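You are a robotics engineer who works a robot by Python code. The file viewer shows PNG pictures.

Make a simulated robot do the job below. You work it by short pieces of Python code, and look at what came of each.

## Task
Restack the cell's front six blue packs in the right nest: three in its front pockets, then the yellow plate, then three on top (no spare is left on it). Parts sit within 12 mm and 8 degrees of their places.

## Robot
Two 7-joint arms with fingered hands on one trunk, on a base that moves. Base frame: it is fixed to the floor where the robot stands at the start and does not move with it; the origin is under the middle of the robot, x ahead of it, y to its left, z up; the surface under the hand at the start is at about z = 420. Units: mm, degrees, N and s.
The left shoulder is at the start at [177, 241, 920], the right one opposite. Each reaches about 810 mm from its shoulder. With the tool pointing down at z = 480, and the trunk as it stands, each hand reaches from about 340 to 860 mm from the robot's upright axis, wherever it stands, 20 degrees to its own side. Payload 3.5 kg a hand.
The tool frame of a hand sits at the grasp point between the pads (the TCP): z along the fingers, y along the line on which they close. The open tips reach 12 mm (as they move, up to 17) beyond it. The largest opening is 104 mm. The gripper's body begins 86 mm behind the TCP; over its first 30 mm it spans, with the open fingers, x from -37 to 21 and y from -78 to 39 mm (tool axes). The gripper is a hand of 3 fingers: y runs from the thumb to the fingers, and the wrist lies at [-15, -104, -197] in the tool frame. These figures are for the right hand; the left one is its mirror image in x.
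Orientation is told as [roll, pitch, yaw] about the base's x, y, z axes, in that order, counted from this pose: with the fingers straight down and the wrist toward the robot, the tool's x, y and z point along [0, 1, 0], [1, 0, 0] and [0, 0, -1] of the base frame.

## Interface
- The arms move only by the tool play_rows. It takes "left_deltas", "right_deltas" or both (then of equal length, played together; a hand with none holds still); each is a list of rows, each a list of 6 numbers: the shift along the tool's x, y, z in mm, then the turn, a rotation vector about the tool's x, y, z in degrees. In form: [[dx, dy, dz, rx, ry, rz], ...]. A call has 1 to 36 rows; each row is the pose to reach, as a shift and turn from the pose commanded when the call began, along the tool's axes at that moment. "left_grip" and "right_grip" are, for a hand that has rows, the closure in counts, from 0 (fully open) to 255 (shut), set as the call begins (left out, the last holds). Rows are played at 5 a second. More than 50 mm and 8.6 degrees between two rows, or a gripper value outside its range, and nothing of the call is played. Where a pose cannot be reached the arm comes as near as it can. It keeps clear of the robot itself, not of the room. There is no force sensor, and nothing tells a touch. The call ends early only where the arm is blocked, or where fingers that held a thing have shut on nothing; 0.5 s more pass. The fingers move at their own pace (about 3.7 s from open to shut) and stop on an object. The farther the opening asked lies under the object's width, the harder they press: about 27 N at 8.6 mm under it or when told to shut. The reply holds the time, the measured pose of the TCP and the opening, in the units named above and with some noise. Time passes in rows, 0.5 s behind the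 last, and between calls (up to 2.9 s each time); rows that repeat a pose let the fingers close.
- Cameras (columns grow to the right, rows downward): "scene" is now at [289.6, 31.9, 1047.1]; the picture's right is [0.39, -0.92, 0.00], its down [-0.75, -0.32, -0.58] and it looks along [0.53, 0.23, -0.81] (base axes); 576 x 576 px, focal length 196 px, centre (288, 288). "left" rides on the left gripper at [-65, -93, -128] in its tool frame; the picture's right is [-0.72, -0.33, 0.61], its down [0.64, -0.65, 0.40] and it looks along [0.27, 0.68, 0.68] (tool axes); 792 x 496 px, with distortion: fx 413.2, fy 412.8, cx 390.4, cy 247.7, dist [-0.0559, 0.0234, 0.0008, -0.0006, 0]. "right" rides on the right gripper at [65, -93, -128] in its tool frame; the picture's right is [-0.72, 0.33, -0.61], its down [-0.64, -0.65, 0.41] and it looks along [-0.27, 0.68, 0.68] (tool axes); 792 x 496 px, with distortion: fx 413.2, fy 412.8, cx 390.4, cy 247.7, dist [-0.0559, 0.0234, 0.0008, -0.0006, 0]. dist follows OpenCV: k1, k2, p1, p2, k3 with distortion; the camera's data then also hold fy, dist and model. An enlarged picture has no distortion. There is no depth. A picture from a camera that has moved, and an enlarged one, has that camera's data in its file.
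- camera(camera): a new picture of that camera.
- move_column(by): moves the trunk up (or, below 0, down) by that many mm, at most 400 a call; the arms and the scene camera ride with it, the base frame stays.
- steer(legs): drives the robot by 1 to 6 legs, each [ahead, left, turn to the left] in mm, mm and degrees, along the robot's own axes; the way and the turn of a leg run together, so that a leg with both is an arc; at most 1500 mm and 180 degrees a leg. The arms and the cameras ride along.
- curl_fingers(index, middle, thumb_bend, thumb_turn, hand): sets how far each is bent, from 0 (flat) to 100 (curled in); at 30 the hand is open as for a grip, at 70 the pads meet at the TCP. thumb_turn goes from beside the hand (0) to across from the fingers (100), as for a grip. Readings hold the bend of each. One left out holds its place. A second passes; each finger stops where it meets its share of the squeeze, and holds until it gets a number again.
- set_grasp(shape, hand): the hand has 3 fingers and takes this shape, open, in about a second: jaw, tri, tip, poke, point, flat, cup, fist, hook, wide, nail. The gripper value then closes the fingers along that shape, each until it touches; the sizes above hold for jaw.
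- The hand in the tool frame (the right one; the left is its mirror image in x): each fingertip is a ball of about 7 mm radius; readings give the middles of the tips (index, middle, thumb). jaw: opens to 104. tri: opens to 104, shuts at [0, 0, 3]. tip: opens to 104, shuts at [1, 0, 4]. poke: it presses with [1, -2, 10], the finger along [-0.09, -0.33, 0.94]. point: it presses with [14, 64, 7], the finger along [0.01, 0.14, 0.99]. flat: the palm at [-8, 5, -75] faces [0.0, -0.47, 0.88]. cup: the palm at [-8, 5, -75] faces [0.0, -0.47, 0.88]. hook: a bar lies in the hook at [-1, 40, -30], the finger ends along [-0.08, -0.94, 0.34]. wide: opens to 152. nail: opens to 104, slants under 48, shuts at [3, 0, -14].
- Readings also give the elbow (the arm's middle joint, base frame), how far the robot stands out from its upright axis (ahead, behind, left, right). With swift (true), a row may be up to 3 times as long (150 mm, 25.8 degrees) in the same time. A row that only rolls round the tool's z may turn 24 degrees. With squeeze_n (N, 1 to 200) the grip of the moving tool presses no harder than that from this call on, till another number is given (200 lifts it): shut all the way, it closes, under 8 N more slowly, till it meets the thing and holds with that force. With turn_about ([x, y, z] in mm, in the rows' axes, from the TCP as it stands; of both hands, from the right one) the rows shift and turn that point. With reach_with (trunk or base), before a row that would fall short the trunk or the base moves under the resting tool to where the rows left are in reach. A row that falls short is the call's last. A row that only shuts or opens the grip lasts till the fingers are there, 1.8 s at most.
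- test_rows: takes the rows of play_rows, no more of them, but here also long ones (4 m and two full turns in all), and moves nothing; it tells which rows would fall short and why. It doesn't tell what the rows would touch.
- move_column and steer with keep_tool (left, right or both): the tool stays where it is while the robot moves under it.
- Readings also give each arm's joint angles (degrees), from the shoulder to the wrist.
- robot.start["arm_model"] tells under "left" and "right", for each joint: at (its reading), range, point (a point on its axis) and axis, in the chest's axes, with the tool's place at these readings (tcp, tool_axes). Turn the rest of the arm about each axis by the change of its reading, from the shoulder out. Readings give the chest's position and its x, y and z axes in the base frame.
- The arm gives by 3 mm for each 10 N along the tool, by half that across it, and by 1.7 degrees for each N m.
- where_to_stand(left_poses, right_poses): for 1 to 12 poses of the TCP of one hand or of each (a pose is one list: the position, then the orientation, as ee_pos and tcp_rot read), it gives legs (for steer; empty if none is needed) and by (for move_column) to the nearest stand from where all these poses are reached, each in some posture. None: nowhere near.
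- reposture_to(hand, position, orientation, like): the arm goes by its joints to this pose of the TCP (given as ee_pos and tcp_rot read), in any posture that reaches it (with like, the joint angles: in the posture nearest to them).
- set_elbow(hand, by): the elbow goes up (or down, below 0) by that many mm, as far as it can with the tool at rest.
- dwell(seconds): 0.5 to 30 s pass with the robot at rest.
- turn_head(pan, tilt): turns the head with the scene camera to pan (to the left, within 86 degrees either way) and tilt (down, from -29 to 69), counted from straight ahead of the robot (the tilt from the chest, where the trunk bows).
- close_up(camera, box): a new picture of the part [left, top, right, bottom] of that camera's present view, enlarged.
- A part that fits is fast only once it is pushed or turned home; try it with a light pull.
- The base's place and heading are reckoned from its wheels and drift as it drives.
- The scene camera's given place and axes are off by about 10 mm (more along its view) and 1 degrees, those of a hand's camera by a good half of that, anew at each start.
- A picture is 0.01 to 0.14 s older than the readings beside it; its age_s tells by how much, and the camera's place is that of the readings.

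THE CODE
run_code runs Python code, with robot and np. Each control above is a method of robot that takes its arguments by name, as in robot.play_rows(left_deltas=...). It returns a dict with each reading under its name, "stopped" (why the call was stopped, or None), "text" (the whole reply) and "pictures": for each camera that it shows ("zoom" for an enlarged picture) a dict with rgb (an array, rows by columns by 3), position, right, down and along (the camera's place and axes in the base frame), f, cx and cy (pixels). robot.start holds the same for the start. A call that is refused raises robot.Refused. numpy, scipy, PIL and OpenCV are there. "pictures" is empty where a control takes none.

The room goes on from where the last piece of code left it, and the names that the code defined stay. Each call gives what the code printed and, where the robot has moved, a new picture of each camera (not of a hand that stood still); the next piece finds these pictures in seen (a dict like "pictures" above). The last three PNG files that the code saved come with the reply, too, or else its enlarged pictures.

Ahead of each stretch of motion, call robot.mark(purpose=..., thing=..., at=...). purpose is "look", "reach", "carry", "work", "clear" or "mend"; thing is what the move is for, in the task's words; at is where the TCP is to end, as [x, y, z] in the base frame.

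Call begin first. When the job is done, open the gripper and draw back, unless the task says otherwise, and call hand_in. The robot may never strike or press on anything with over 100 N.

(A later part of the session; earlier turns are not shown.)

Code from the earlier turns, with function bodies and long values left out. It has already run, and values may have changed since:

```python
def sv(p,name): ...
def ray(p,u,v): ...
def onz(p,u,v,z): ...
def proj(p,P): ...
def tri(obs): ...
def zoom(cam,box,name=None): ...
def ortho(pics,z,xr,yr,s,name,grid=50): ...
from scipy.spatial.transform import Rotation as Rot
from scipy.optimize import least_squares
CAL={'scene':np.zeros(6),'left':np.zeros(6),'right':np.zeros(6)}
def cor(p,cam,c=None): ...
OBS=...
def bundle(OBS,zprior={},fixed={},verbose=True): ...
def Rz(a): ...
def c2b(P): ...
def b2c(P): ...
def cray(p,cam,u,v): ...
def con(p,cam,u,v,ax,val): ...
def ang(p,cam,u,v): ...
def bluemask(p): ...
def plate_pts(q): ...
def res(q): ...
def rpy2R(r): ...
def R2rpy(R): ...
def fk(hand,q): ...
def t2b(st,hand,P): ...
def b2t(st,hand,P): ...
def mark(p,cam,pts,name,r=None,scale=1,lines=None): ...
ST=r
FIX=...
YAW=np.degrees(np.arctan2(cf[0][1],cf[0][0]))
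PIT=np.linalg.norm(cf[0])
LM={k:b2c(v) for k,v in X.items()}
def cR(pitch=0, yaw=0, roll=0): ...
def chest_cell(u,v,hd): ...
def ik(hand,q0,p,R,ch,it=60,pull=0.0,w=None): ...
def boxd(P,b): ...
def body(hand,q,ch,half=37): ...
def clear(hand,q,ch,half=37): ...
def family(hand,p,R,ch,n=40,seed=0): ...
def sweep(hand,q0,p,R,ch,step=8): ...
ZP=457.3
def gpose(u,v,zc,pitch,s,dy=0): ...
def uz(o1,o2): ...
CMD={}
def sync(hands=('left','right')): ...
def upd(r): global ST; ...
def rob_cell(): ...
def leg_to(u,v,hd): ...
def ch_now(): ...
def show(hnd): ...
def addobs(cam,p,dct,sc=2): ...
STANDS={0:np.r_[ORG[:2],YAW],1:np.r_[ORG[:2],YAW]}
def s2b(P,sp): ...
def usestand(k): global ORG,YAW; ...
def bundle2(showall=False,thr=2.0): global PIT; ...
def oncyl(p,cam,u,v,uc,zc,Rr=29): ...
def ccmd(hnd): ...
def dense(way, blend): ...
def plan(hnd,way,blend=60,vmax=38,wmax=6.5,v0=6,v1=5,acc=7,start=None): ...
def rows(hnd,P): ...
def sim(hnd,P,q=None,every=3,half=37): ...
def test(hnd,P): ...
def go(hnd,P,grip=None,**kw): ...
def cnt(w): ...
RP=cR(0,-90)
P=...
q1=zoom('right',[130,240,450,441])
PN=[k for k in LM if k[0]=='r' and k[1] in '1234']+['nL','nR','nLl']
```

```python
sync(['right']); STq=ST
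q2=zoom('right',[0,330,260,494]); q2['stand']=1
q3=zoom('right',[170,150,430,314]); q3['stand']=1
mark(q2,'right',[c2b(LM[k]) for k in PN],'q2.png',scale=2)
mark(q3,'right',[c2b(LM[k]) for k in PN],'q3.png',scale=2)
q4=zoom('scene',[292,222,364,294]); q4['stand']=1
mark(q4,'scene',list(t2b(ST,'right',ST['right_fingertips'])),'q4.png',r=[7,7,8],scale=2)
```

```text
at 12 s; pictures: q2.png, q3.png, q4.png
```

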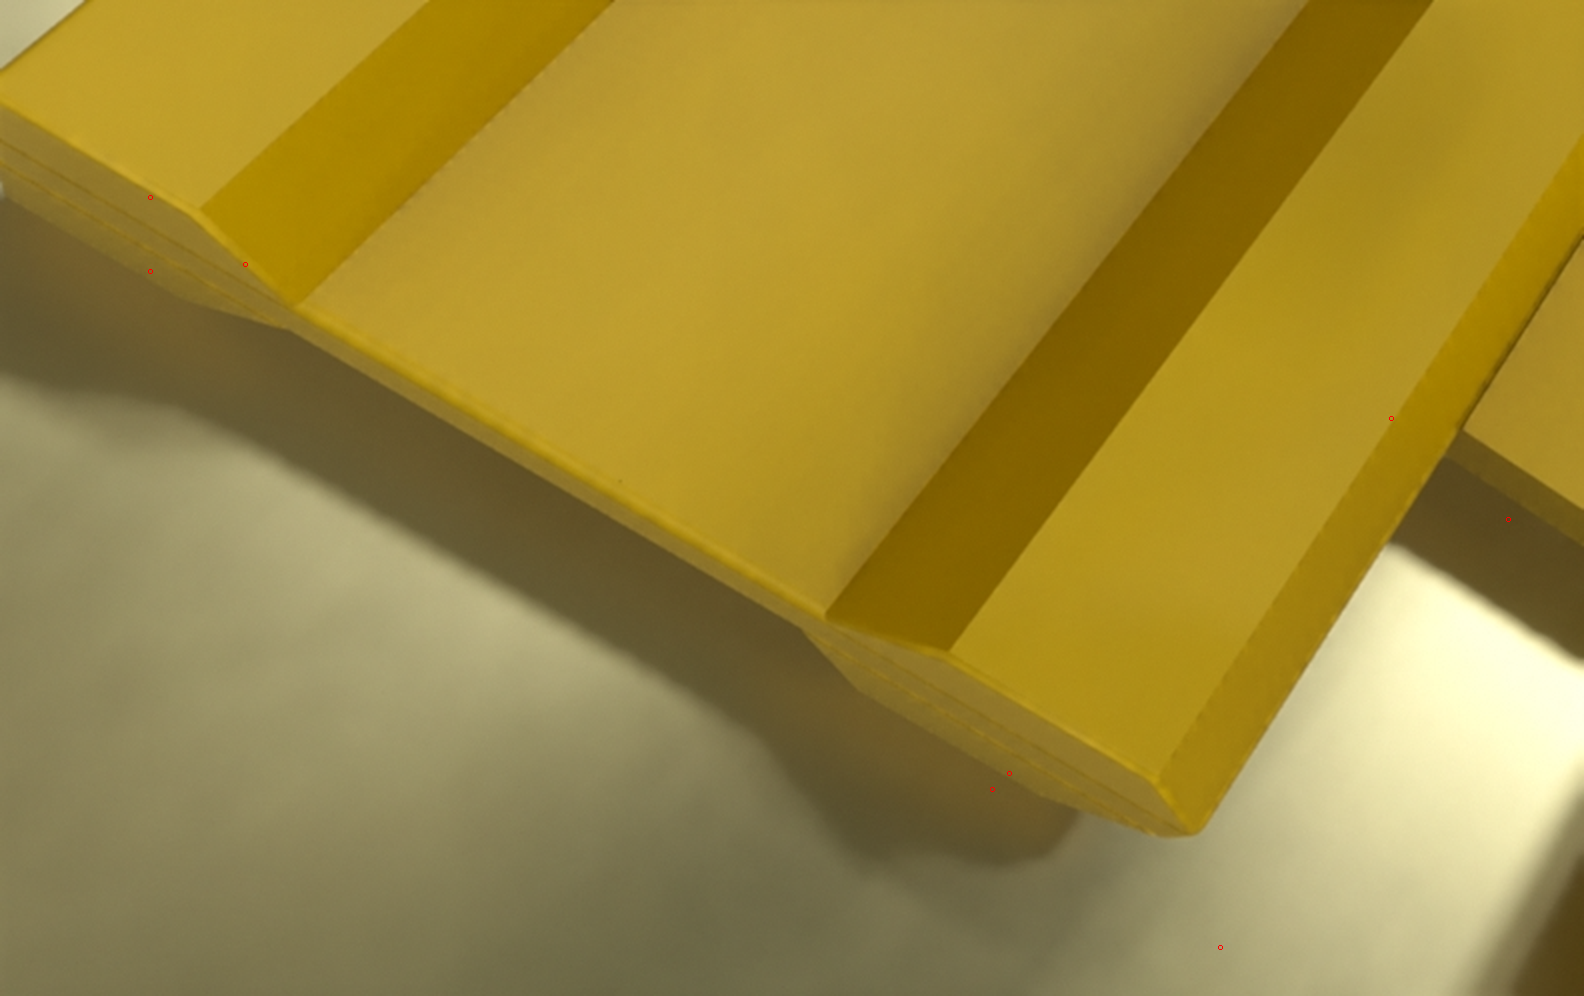

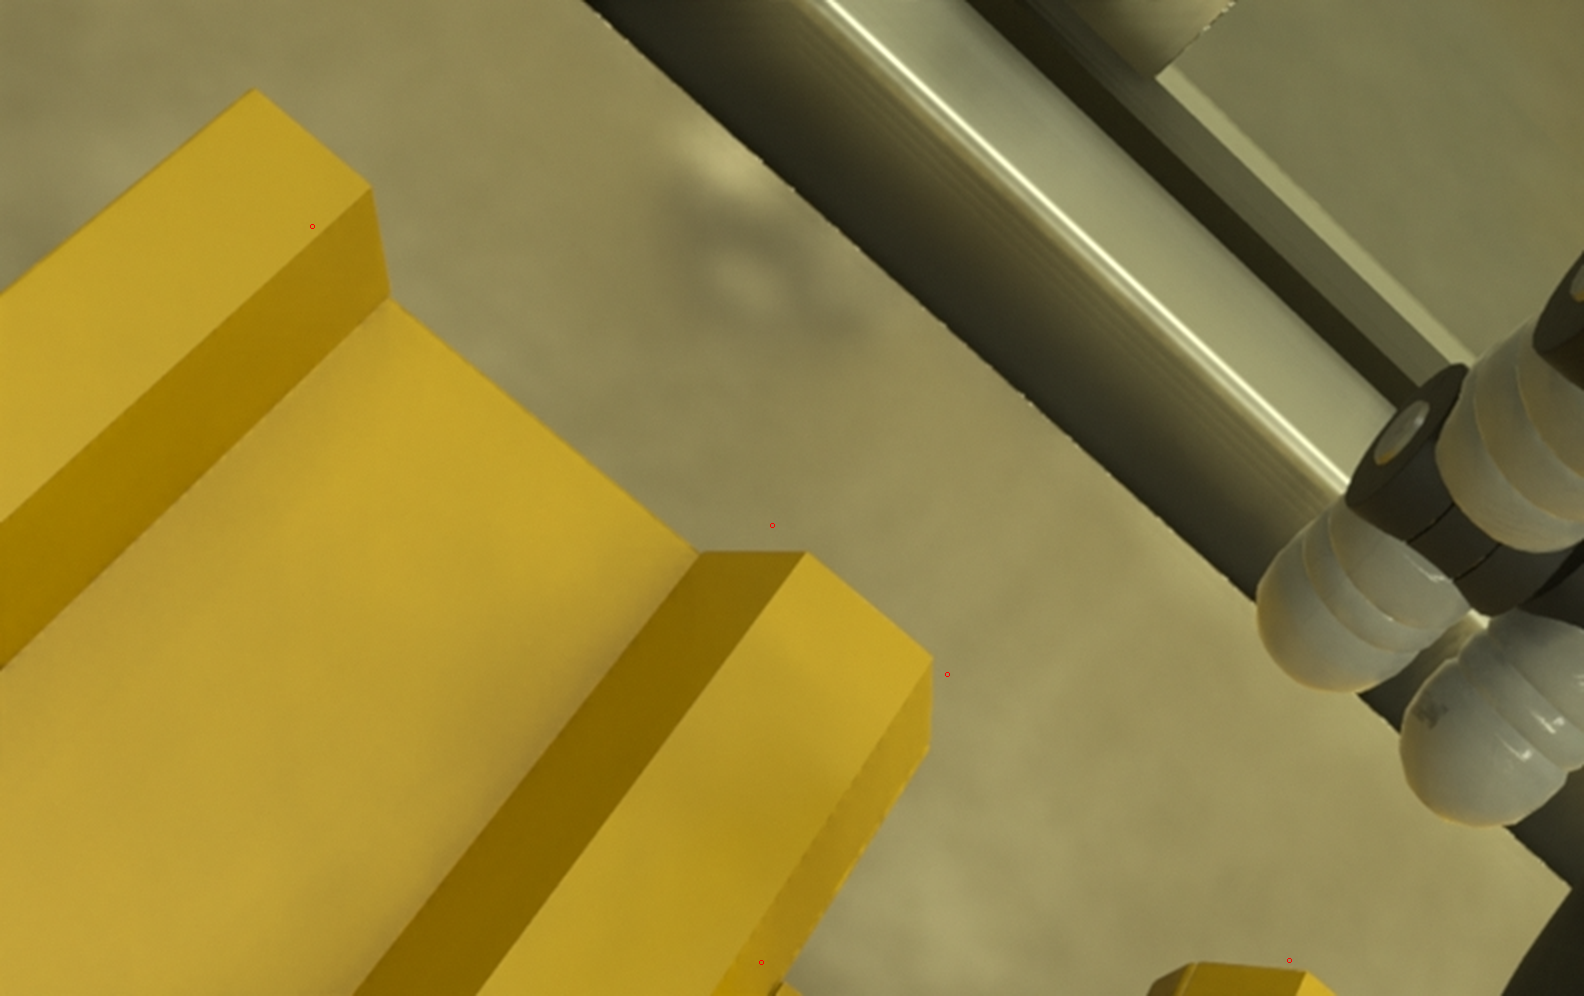

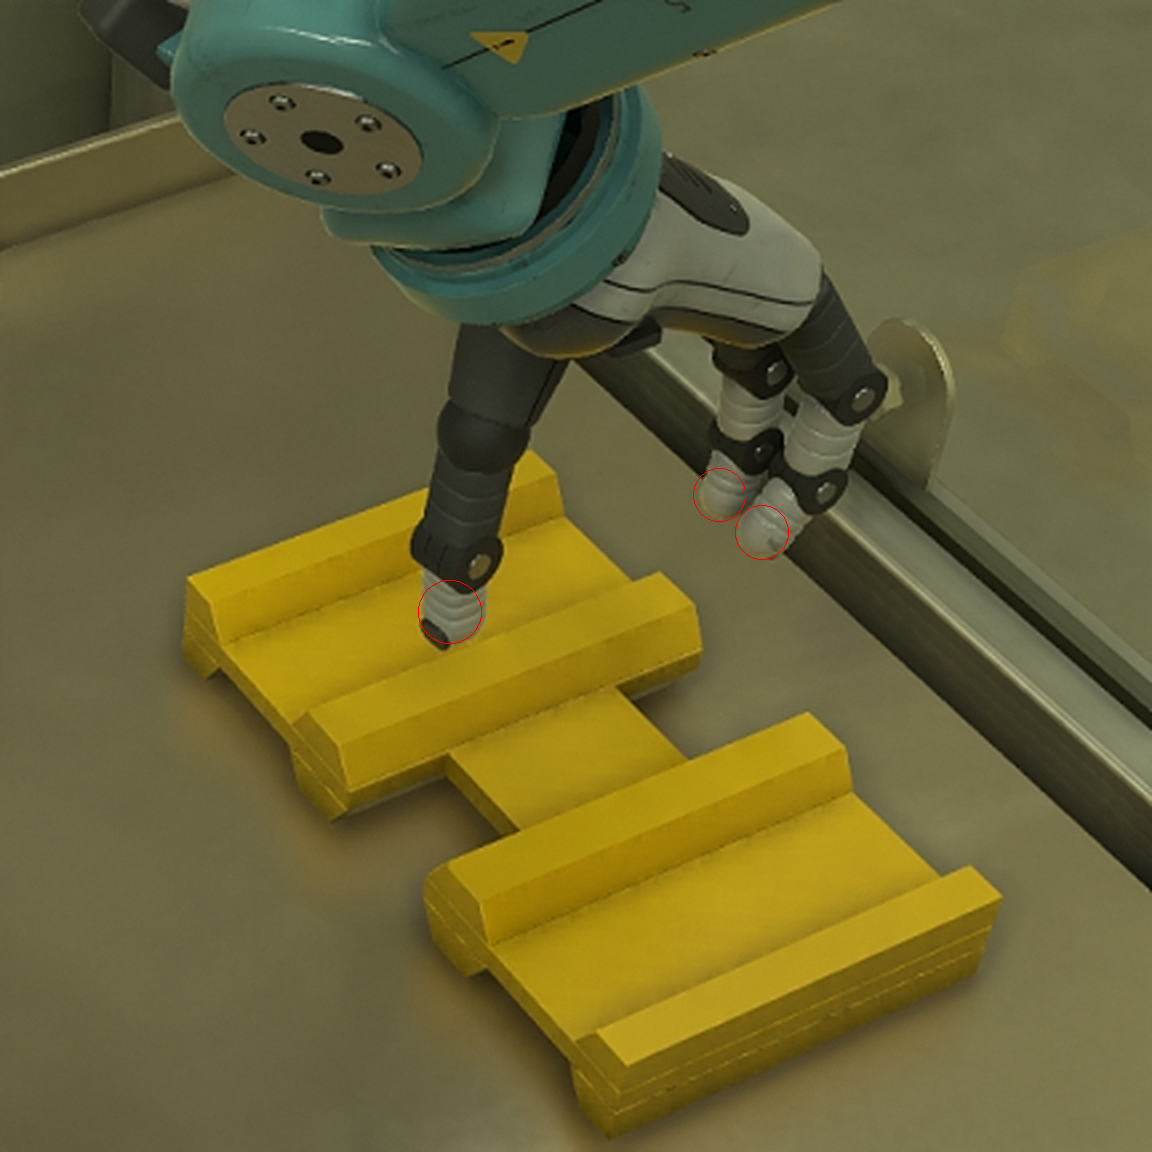

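```python
import inspect
addobs('right',q1,{'nL':(557,796),'nR':(840,351),'r2tfR':(1262,343),'r2tnR':(1350,415)})
addobs('right',q2,{'r4tnL':(198,210),'r4mnL':(296,309),'r3tfL':(947,650),'r3tnL':(1156,778),'r3mnL':(1197,834),'r4bnL':(198,305)})
addobs('right',q3,{'r4tfR':(253,87),'r4tnR':(372,187),'r4mnR':(389,296),'r3tfR':(807,551),'r3tnR':(934,657)})
addobs('scene',q4,{'r4tfR':(533,451),'r4tnR':(555,473),'r1tnR':(1003,897),'r1tfR':(969,866),'r1bnR':(976,971),'ritip1':(719,496),'rmtip1':(763,533)})
addobs('right',q3,{'ritip1':(1337,611),'rmtip1':(1481,746)})
FIX={k:(v[0],v[1],0) for k,v in FIX.items()}
FIX['ritip1']=(t2b(ST,'right',ST['right_fingertips'][0]),1.0,1); FIX['rmtip1']=(t2b(ST,'right',ST['right_fingertips'][1]),1.0,1)
def bundle2(showall=False,thr=2.5):
    global PIT
    names=list(OBS); cams=['scene','left','right']; sk=list(STANDS)
    for n in names:
        if n not in LM:
            if n in FIX: usestand(FIX[n][2]); LM[n]=b2c(FIX[n][0]); continue
            A=np.zeros((3,3));b_=np.zeros(3)
            for c_,p,u,v in OBS[n]:
                usestand(p['stand']); o,dd=cray(p,c_,u,v); M=np.eye(3)-np.outer(dd,dd); A+=M;b_+=M@o
            LM[n]=np.linalg.solve(A,b_)
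    groups={}
    for i,n in enumerate(names):
        for c_,p,u,v in OBS[n]: groups.setdefault(id(p),(c_,p,[],[])); groups[id(p)][2].append(i); groups[id(p)][3].append((u,v))
    shots=sorted({tuple(np.round(g_[1]['position'])) for g_ in groups.values()})
    di=[names.index(f'd{k}') for k in range(1,9)]; bi=[names.index(k) for k in ('br1','br2','br3','br4','lb1','lb2','lb3','lb4')]; ti=[names.index(k) for k in ('r1bnL','r2bnL','r3bnL','r4bnL','r1bnR')]
    ri=[i for i,n in enumerate(names) if n[0]=='r' and n[1] in '1234' and n[2]=='t']
    ns=len(sk); nh=len(shots); o1=19+3*ns
    def un(x): return {c_:x[6*k:6*k+6] for k,c_ in enumerate(cams)},{s_:x[18+3*k:21+3*k] for k,s_ in enumerate(sk)},x[18+3*ns],x[o1:o1+6*nh].reshape(-1,6),x[o1+6*nh:].reshape(-1,3)
    def res_(x):
        C,Sd,pit,H,Xs=un(x); r=[(H/[.5,.5,.5,.07,.07,.07]).ravel()]
        for c_,p,ii,uv in groups.values(): r.append(((proj(cor(p,c_,C[c_]+H[shots.index(tuple(np.round(p['position'])))]),s2b(Xs[ii],Sd[p['stand']]))-uv)/p['f']/0.0008).ravel())
        Dd=Xs[di]; r+= [(Dd[:,0]-pit*np.arange(8))/.1,Dd[:,1]/.1,(Dd[:,2]-Dd[:,2].mean())/.1,(Xs[bi,2]-Xs[bi,2].mean())/.4,(Xs[bi,0]-Xs[bi,0].mean())/.4,(Xs[ti,2]-Xs[bi,2].mean()+3)/1.0,(Xs[ri,2]-Xs[ri,2].mean())/.2]
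        for n,(P,sg,s_) in FIX.items(): r.append((s2b(Xs[names.index(n)],Sd[s_])-P)/sg)
        r+=[C['scene']/[6,6,10,.6,.6,.6],C['left']/[3.5,3.5,5,.35,.35,.35],C['right']/[3.5,3.5,5,.35,.35,.35]]
        return np.concatenate(r)
    x0=np.r_[np.concatenate([CAL[c_] for c_ in cams]),np.concatenate([STANDS[s_] for s_ in sk]),PIT,np.zeros(6*nh),np.array([LM[n] for n in names]).ravel()]
    s=least_squares(res_,x0,loss='soft_l1',x_scale='jac',max_nfev=25); C,Sd,PIT,H,Xs=un(s.x); CAL.update(C); STANDS.update(Sd); LM.update(dict(zip(names,Xs)))
    print('cost',round(s.cost,1),len(s.fun),'pit',round(PIT,2),{c_:CAL[c_].round(2).tolist() for c_ in cams},{k:v.round(2).tolist() for k,v in STANDS.items()},'shots max',np.abs(H).max(0).round(2))
    if showall: print({n:LM[n].round(1).tolist() for n in names if showall is True or n in showall})
    usestand(sk[-1])
bundle2(PN+['r4tfR','r4tnR','d1','br1','wTLf','n1L','n7L'])
zm=LM['nL'][2]; print('neck',con(q1,'right',557/2,796/2,2,zm),con(q1,'right',420,175.5,2,zm),con(q1,'right',1072/2,530/2,2,zm),con(q1,'right',1170/2,336/2,2,zm)); show('right')
```

```text
cost 85.4 569 pit 67.05 {'scene': [5.13, 2.29, 12.64, 0.85, -0.43, 0.75], 'left': [-0.49, 0.26, 4.31, 0.32, -0.39, 0.25], 'right': [6.88, 0.59, -0.23, -0.03, 0.07, -0.61]} {0: [438.29, 264.58, 5.75], 1: [434.87, 270.94, 6.48]} shots max [0.21 0.18 1.2  0.01 0.04 0.04]
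{'d1': [-0.0, 0.0, 424.9], 'wTLf': [-45.5, 129.9, 679.2], 'br1': [-83.1, 119.3, 421.7], 'n7L': [370.6, 77.4, 440.3], 'n1L': [-40.8, 78.0, 439.8], 'r1tnR': [156.5, -672.5, 450.0], 'r1tfR': [169.5, -672.2, 450.0], 'r1bnR': [157.5, -674.0, 418.8], 'r2tnR': [220.6, -672.2, 449.9], 'r4tfL': [366.4, -551.6, 450.0], 'r4tnL': [353.2, -551.5, 450.0], 'r3tfL': [302.4, -552.1, 450.0], 'r3tnL': [286.3, -552.0, 450.0], 'r3tfR': [303.4, -671.4, 450.0], 'r3tnR': [287.4, -671.5, 450.0], 'r2tfL': [235.4, -552.5, 450.0], 'r2tnL': [220.2, -552.9, 450.0], 'r2tfR': [236.5, -671.8, 450.0], 'r1tfL': [168.8, -552.8, 450.0], 'r1tnL': [156.1, -552.9, 450.0], 'r1bnL': [157.0, -554.4, 418.8], 'r2bnL': [220.4, -554.1, 418.9], 'r3bnL': [288.2, -553.2, 418.8], 'r4bnL': [352.5, -551.1, 421.5], 'r4mnL': [346.2, -551.1, 440.5], 'r4mnR': [348.3, -674.6, 433.8], 'r2mnL': [208.7, -549.0, 445.8], 'r2mnR': [214.9, -673.4, 437.0], 'r3mnL': [279.1, -552.2, 439.4], 'nL': [279.2, -583.6, 439.5], 'nR': [279.6, -639.9, 439.1], 'nLl': [281.5, -585.9, 427.6], 'r1mnL': [148.6, -545.7, 452.0], 'r4tfR': [367.2, -670.7, 450.0], 'r4tnR': [354.3, -670.7, 450.0]}
neck [ 279.  -584.3  439.5] [ 279.5 -640.2  439.5] [ 243.9 -640.6  439.5] [ 243.9 -671.5  439.5]
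right t 12.3 cell [ 267.7 -613.9  508.6] [  0.1   0.2 -89.9] err [0. 0. 0.] w 77.1 bend [41.0, 41.0, 40.0, 99.0]
  tips [[6.3, 44.4, 4.3], [-11.7, 44.7, 4.1], [0.4, -45.7, 3.2]] cell [[274.1, -658.2, 504.2], [256.1, -658.6, 504.3], [268.0, -568.2, 505.6]]
  q [101.4, 75.1, -120.0, 63.2, -109.9, 65.7, -53.6] elbow [  35. -537.  878.] clear {'wrist': 205, 'fore': 177, 'upper': 172, 'cam': 233, 'cable': 260, 'flange': 175, 'palm': 113, 'thumb': 177, 'finger': 79} chest [110.9, 77.3, 928.4]
at 12 s; pictures: none, as the robot has not moved
```

```python
RPg=cR(0,-89.6)
P=plan('right',[((264.6,-612.3,475),RPg),((264.6,-612.3,439.6),RPg)],blend=10,vmax=20,v1=3,acc=5)
print(len(P)); sim('right',P,every=0); go('right',P)
q5=zoom('right',[230,200,500,480],'q5.png'); q6=zoom('scene',[305,245,353,293],'q6.png')
```

```text
8
min clearance {'wrist': 206, 'fore': 179, 'upper': 174, 'cam': 234, 'cable': 261, 'flange': 176, 'palm': 114, 'thumb': 173, 'finger': 89}
NOTE ["right joints allow a turn about the tool's z of: [20.0, -70.0]"]
right t 14.4 cell [ 263.8 -611.   439.9] [  0.   -0.1 -89.9] err [-0.8  1.3  0.3] w 77.1 bend [41.0, 41.0, 40.0, 99.0]
  tips [[6.3, 44.4, 4.3], [-11.7, 44.7, 4.1], [0.4, -45.7, 3.2]] cell [[270.2, -655.4, 435.7], [252.2, -655.7, 435.9], [264.1, -565.3, 436.6]]
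  q [87.3, 63.9, -119.5, 48.2, -101.9, 55.9, -53.7] elbow [  48. -499.  831.] clear {'wrist': 209, 'fore': 216, 'upper': 211, 'cam': 237, 'cable': 264, 'flange': 179, 'palm': 117, 'thumb': 180, 'finger': 83} chest [110.8, 77.3, 928.4]
at 14 s; pictures: scene, right, q5.png, q6.png
```

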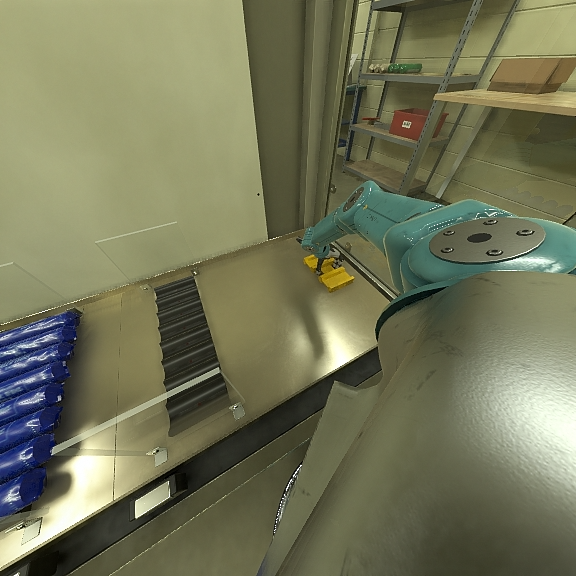

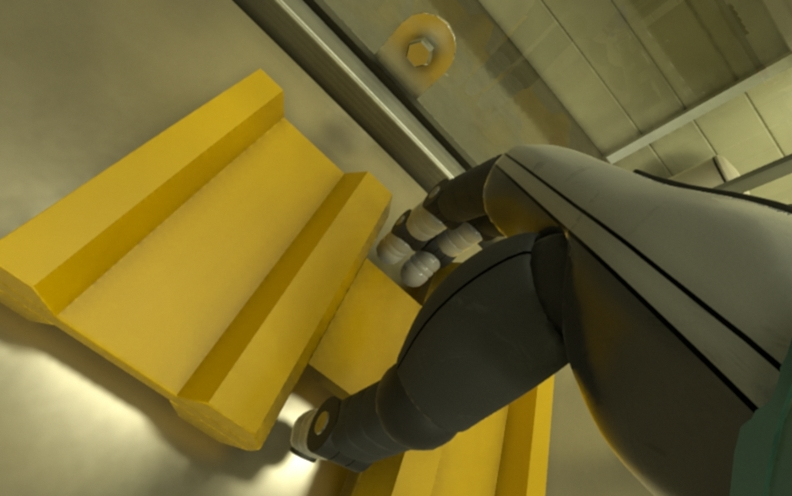

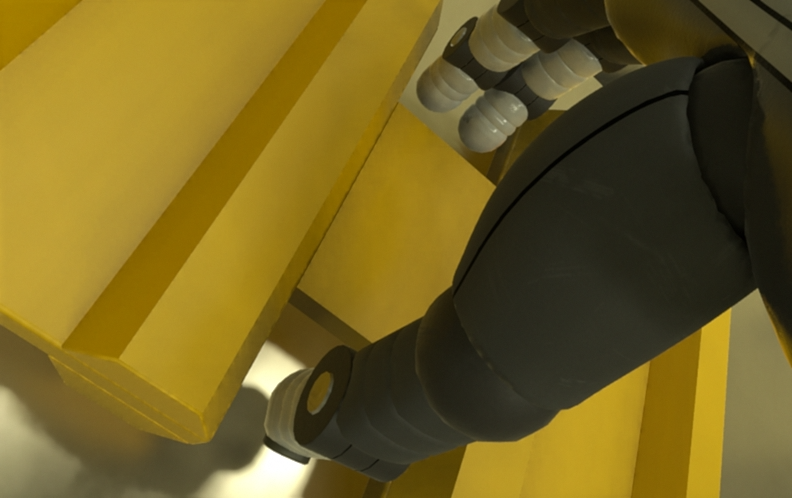

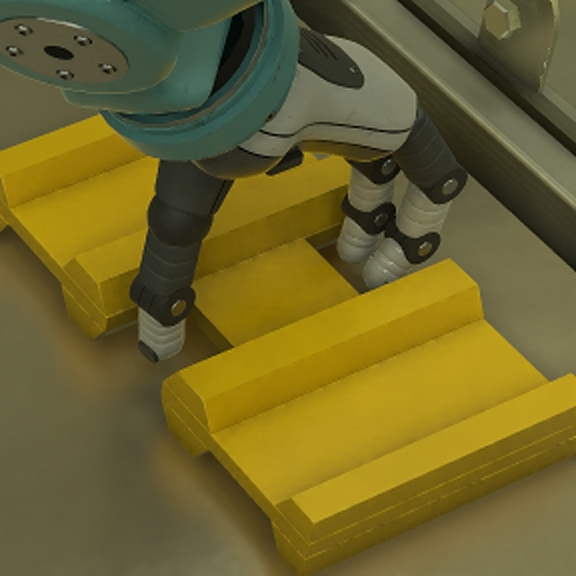

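```python
def ctri(obs):
    P,rs=tri([(cor(p,c_),u,v) for c_,p,u,v in obs]); return b2c(P).round(1),rs
A_=ctri([('right',q5,297,288),('right',q1,278.3,397.8),('scene',q4,223,376)]); B_=ctri([('right',q5,397,102),('right',q1,419.8,175.3),('scene',q4,307.5,343)]); print(A_,B_)
assert abs((A_[0][2]+B_[0][2])/2-439.5)<2
def grip(hnd,g,**kw): return go(hnd,[ccmd(hnd)],grip=g,**kw)
grip('right',255)
q7=zoom('right',[230,200,500,480],'q7.png'); q8=zoom('scene',[305,245,353,293],'q8.png')
```

```text
(array([ 279.1, -583.7,  439.8]), array([0.2, 0.5, 0.5])) (array([ 279.5, -640.3,  438.7]), array([0.5, 0.3, 0.2]))
NOTE ["right joints allow a turn about the tool's z of: [20.0, -70.0]"]
right t 16.4 cell [ 263.8 -611.4  440. ] [ -0.2  -0.3 -89.7] err [-0.8  0.9  0.4] w 45.5 bend [53.0, 52.0, 54.0, 100.0]
  tips [[5.7, 29.8, 3.3], [-11.5, 30.3, 4.2], [-0.5, -34.8, 3.0]] cell [[269.7, -641.2, 436.8], [252.5, -641.8, 436.0], [263.1, -576.6, 436.8]]
  q [87.3, 63.9, -119.5, 48.2, -102.0, 55.8, -53.7] elbow [  46. -498.  835.] clear {'wrist': 209, 'fore': 216, 'upper': 211, 'cam': 237, 'cable': 264, 'flange': 179, 'palm': 117, 'thumb': 172, 'finger': 98} chest [110.8, 77.3, 928.4]
at 16 s; pictures: scene, right, q7.png, q8.png
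```

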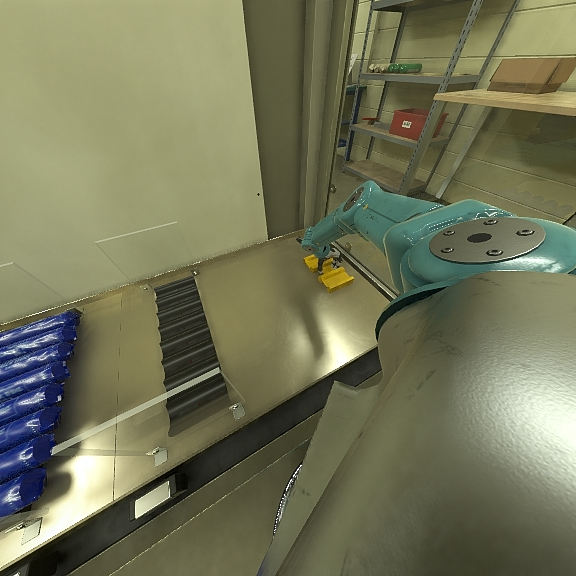

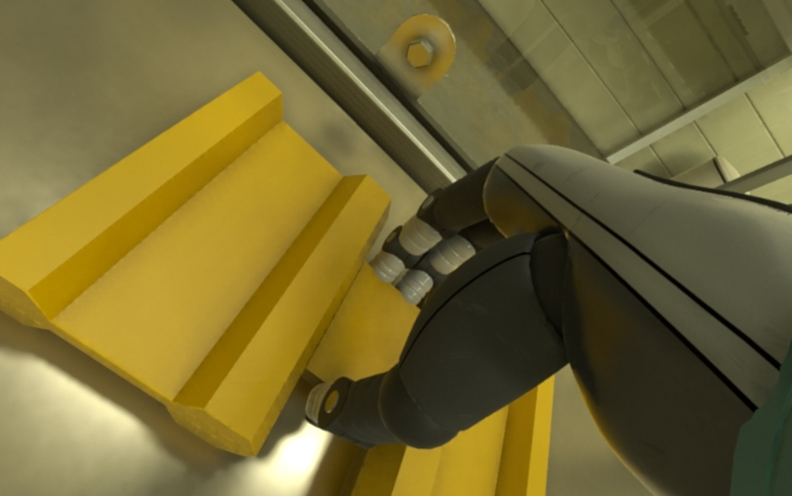

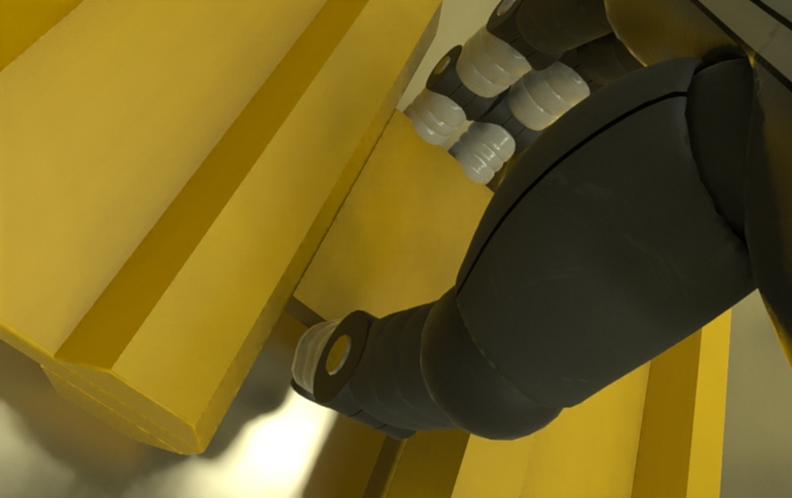

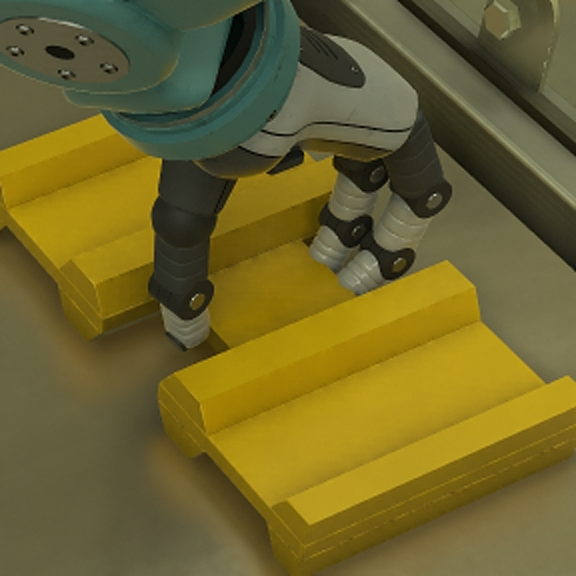

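```python
SB=(-480,105,-8)
def relB(p,R):
    cu,cv,chd=rob_cell(); T=Rz(chd-SB[2]); return T@(np.array(p,float)-[SB[0],SB[1],0])+[cu,cv,0],T@R
HOLD=relB((100,-330,540),cR(0,-90)); print(HOLD[0])
robot.mark(purpose='carry',thing='yellow plate',at=c2b(HOLD[0]).round().tolist())
P=plan('right',[((264.6,-612.3,480),RPg)],vmax=14,v0=4,v1=8,acc=4); print(len(P)); go('right',P)
q9=zoom('right',[230,200,500,480],'q9.png'); q10=zoom('scene',[300,230,364,294],'q10.png')
```

```text
[ 248.52463114 -194.00934123  540.        ]
6
NOTE ["right joints allow a turn about the tool's z of: [30.0, -130.0]"]
right t 18.1 cell [ 263.8 -610.8  479. ] [ -0.2  -0.1 -89.9] err [-0.8  1.5 -1. ] w 44.3 bend [53.0, 52.0, 55.0, 100.0]
  tips [[5.7, 29.8, 3.3], [-11.5, 30.3, 4.2], [1.4, -34.4, 3.1]] cell [[269.5, -640.6, 475.7], [252.3, -641.1, 474.9], [265.1, -576.4, 475.8]]
  q [95.4, 71.3, -119.2, 59.3, -108.2, 62.2, -51.9] elbow [  44. -524.  864.] clear {'wrist': 210, 'fore': 190, 'upper': 185, 'cam': 238, 'cable': 265, 'flange': 179, 'palm': 117, 'thumb': 172, 'finger': 99} chest [111.1, 77.2, 928.4]
at 18 s; pictures: scene, right, q9.png, q10.png
```

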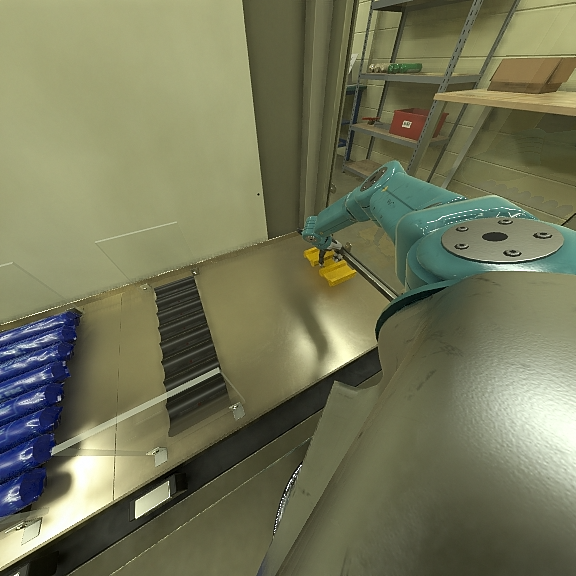

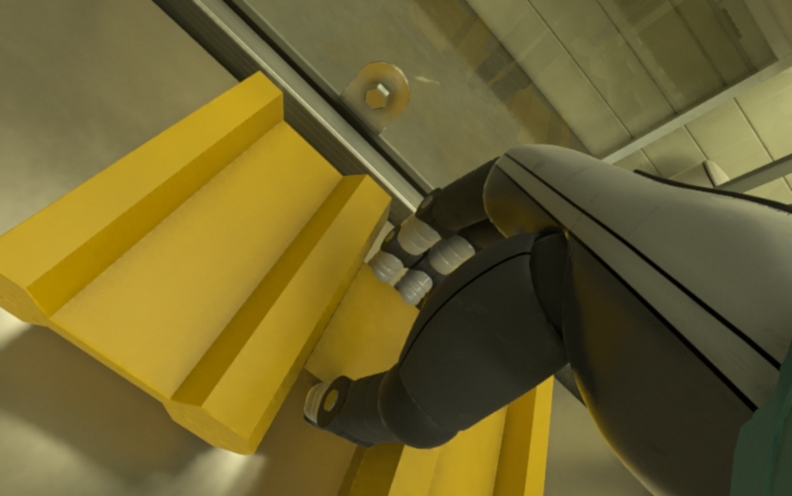

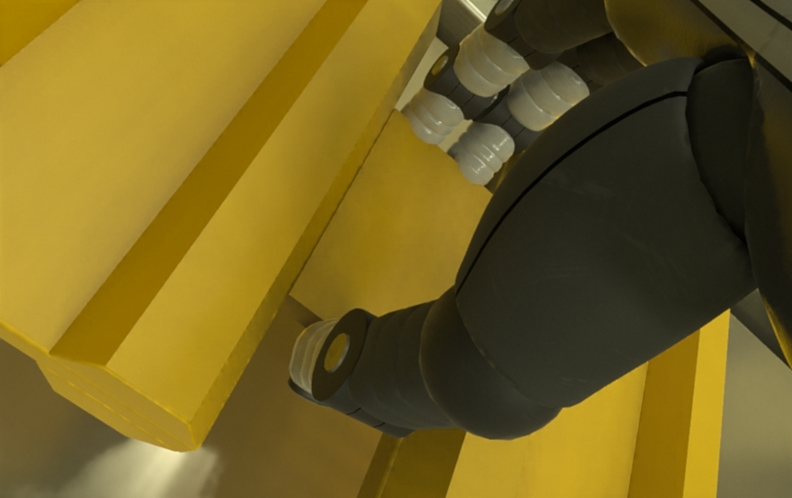

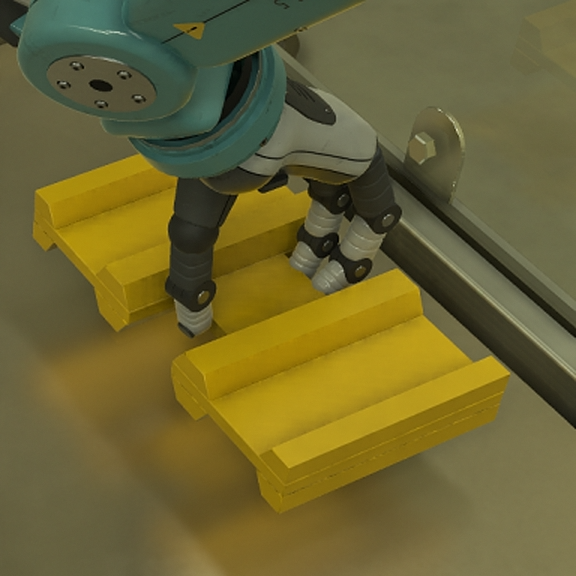

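```python
P=plan('right',[((262,-590,530),cR(0,-88)),HOLD],blend=50,vmax=32,v0=8); print(len(P)); sim('right',P,every=4); test('right',P)
go('right',P)
chB=chest_cell(*SB)
ZP=454.5
for o in sweep('left',[95,55,-115,62,25,-14,85],*gpose(4*PIT,446,ZP,0,12),chB,step=14): print(o)
print()
for o in sweep('left',[120,65,-115,90,60,-50,60],(4*PIT,446,745),cR(0),chB,step=14): print(o)
```

```text
19
0 [ 264. -609.  487.] [  97.   73. -119.   61. -109.   63.  -52.] elb [  39. -529.  868.] er 0.0 finger 94
4 [ 260. -535.  531.] [ 107.   77. -117.   81. -119.   76.  -47.] elb [  32. -543.  891.] er 0.0 upper 167
8 [ 256. -408.  535.] [ 108.   67. -116.   91. -122.   83.  -41.] elb [  63. -498.  887.] er 0.0 upper 212
12 [ 252. -283.  538.] [ 109.   51. -115.   91. -122.   87.  -39.] elb [  92. -424.  880.] er 0.0 wrist 195
16 [ 249. -207.  540.] [ 108.   41. -114.   86. -122.   87.  -42.] elb [ 100. -369.  874.] er 0.0 wrist 168
18 [ 249. -194.  540.] [ 108.   39. -113.   85. -122.   87.  -42.] elb [ 100. -359.  873.] er 0.0 wrist 166
min clearance {'wrist': 166, 'fore': 168, 'upper': 163, 'cam': 238, 'cable': 255, 'flange': 181, 'palm': 119, 'thumb': 178, 'finger': 94}
every row is in reach
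right fingertips at the last pose, as now bent (base frame): [[730.0, 91.0, 536.0], [718.0, 79.0, 536.0], [679.0, 132.0, 537.0]]
STOPPED: stopped in row 7 (right hand): the held thing left the tool; the commanded pose is now the measured one
time_s: 19.9
left_ee_pos: [-63.9, 560.0, 678.1]
left_tcp_rot: [0.0, 0.0, 39.0]
left_width: 103.7
left_shape: jaw
left_bend: [30.0, 30.0, 30.0, 97.0]
left_fingertips: [[-6.3, 58.5, 3.4], [11.2, 60.1, 4.3], [-0.5, -58.7, 1.1]]
left_joint angles: [-37.4, 31.6, 75.6, 137.0, 81.4, -69.7, -11.1]
left_elbow: [-308.2, 283.0, 807.9]
right_ee_pos: [745.7, -172.4, 532.9]
right_tcp_rot: [-0.1, -0.2, -70.8]
right_width: 16.7
right_shape: jaw
right_bend: [63.0, 62.0, 63.0, 100.0]
right_fingertips: [[6.0, 16.0, 3.4], [-11.5, 17.2, 4.3], [0.1, -16.1, 2.7]]
right_joint angles: [109.9, 72.4, -119.5, 87.1, -120.5, 79.7, -42.6]
right_elbow: [544.5, -243.8, 893.8]
right joints allow a turn about the tool's z of: [80.0, -90.0]
trunk travel left (down, up): [-22.0, 732.0]
robot x, y, heading: [-10.0, -21.3, 39.0]
stands out: [613.0, 240.0, 541.0, 644.0]
chest position: [111.0, 77.4, 928.0]
chest axes: [[0.6966, 0.5647, -0.4426], [-0.6297, 0.7768, 0.0], [0.3439, 0.2787, 0.8967]]
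head pan, tilt: [-60.0, 50.1]
stopped in row 7 (right hand): the held thing left the tool; the commanded pose is now the measured one
right t 19.9 cell [ 258.8 -475.6  532.9] [ -0.1  -0.2 -77.3] err [0. 0. 0.] w 16.7 bend [63.0, 62.0, 63.0, 100.0]
  tips [[6.0, 16.0, 3.4], [-11.5, 17.2, 4.3], [0.1, -16.1, 2.7]] cell [[268.2, -489.9, 529.5], [251.4, -494.9, 528.7], [255.4, -459.9, 530.1]]
  q [109.9, 72.4, -119.5, 87.1, -120.5, 79.7, -42.6] elbow [  51. -524.  894.] clear {'wrist': 318, 'fore': 191, 'upper': 186, 'cam': 292, 'cable': 301, 'flange': 311, 'palm': 252, 'thumb': 297, 'finger': 247} chest [111.0, 77.4, 928.0]
Traceback (most recent call last):
  File "code30", line 3, in <module>
    go('right',P)
    ~~^^^^^^^^^^^
  File "code22", line 39, in go
    if r['stopped']: print(r['text']); sync([hnd]); show(hnd); raise RuntimeError('stopped')
                                                               ^^^^^^^^^^^^^^^^^^^^^^^^^^^^^
RuntimeError: stopped
at 20 s; pictures: scene, right
```

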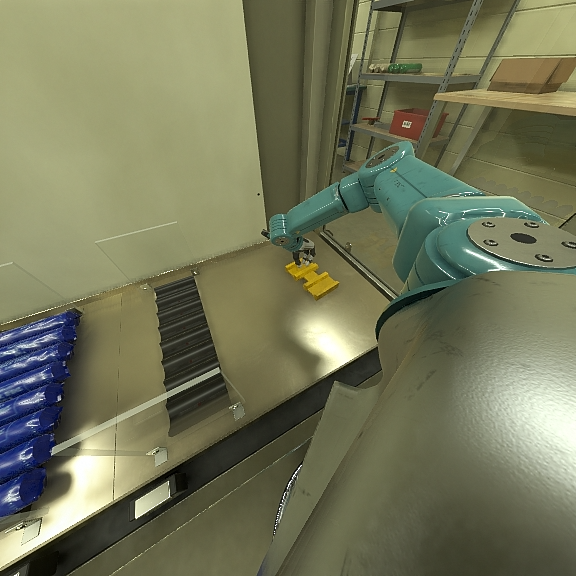

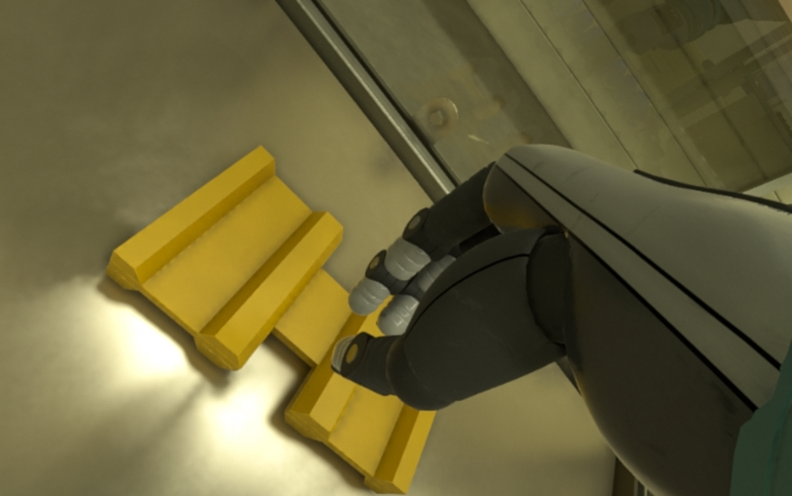

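```python
t1=zoom('right',[95,135,355,299]); t2=zoom('right',[160,280,420,444])
mark(t1,'right',[],'t1.png',scale=2);mark(t2,'right',[],'t2.png',scale=2)
t3=zoom('scene',[277,235,349,307]); mark(t3,'scene',list(t2b(ST,'right',ST['right_fingertips'])),'t3.png',r=[7,7,8],scale=2)
print(t1['position'],t2['position'],seen['right']['position'],t1['age_s'])
```

```text
[774.8 -63.7 661.1] [774.8 -63.7 661.1] [774.7 -63.7 661.2] 0.047
at 20 s; pictures: t1.png, t2.png, t3.png
```

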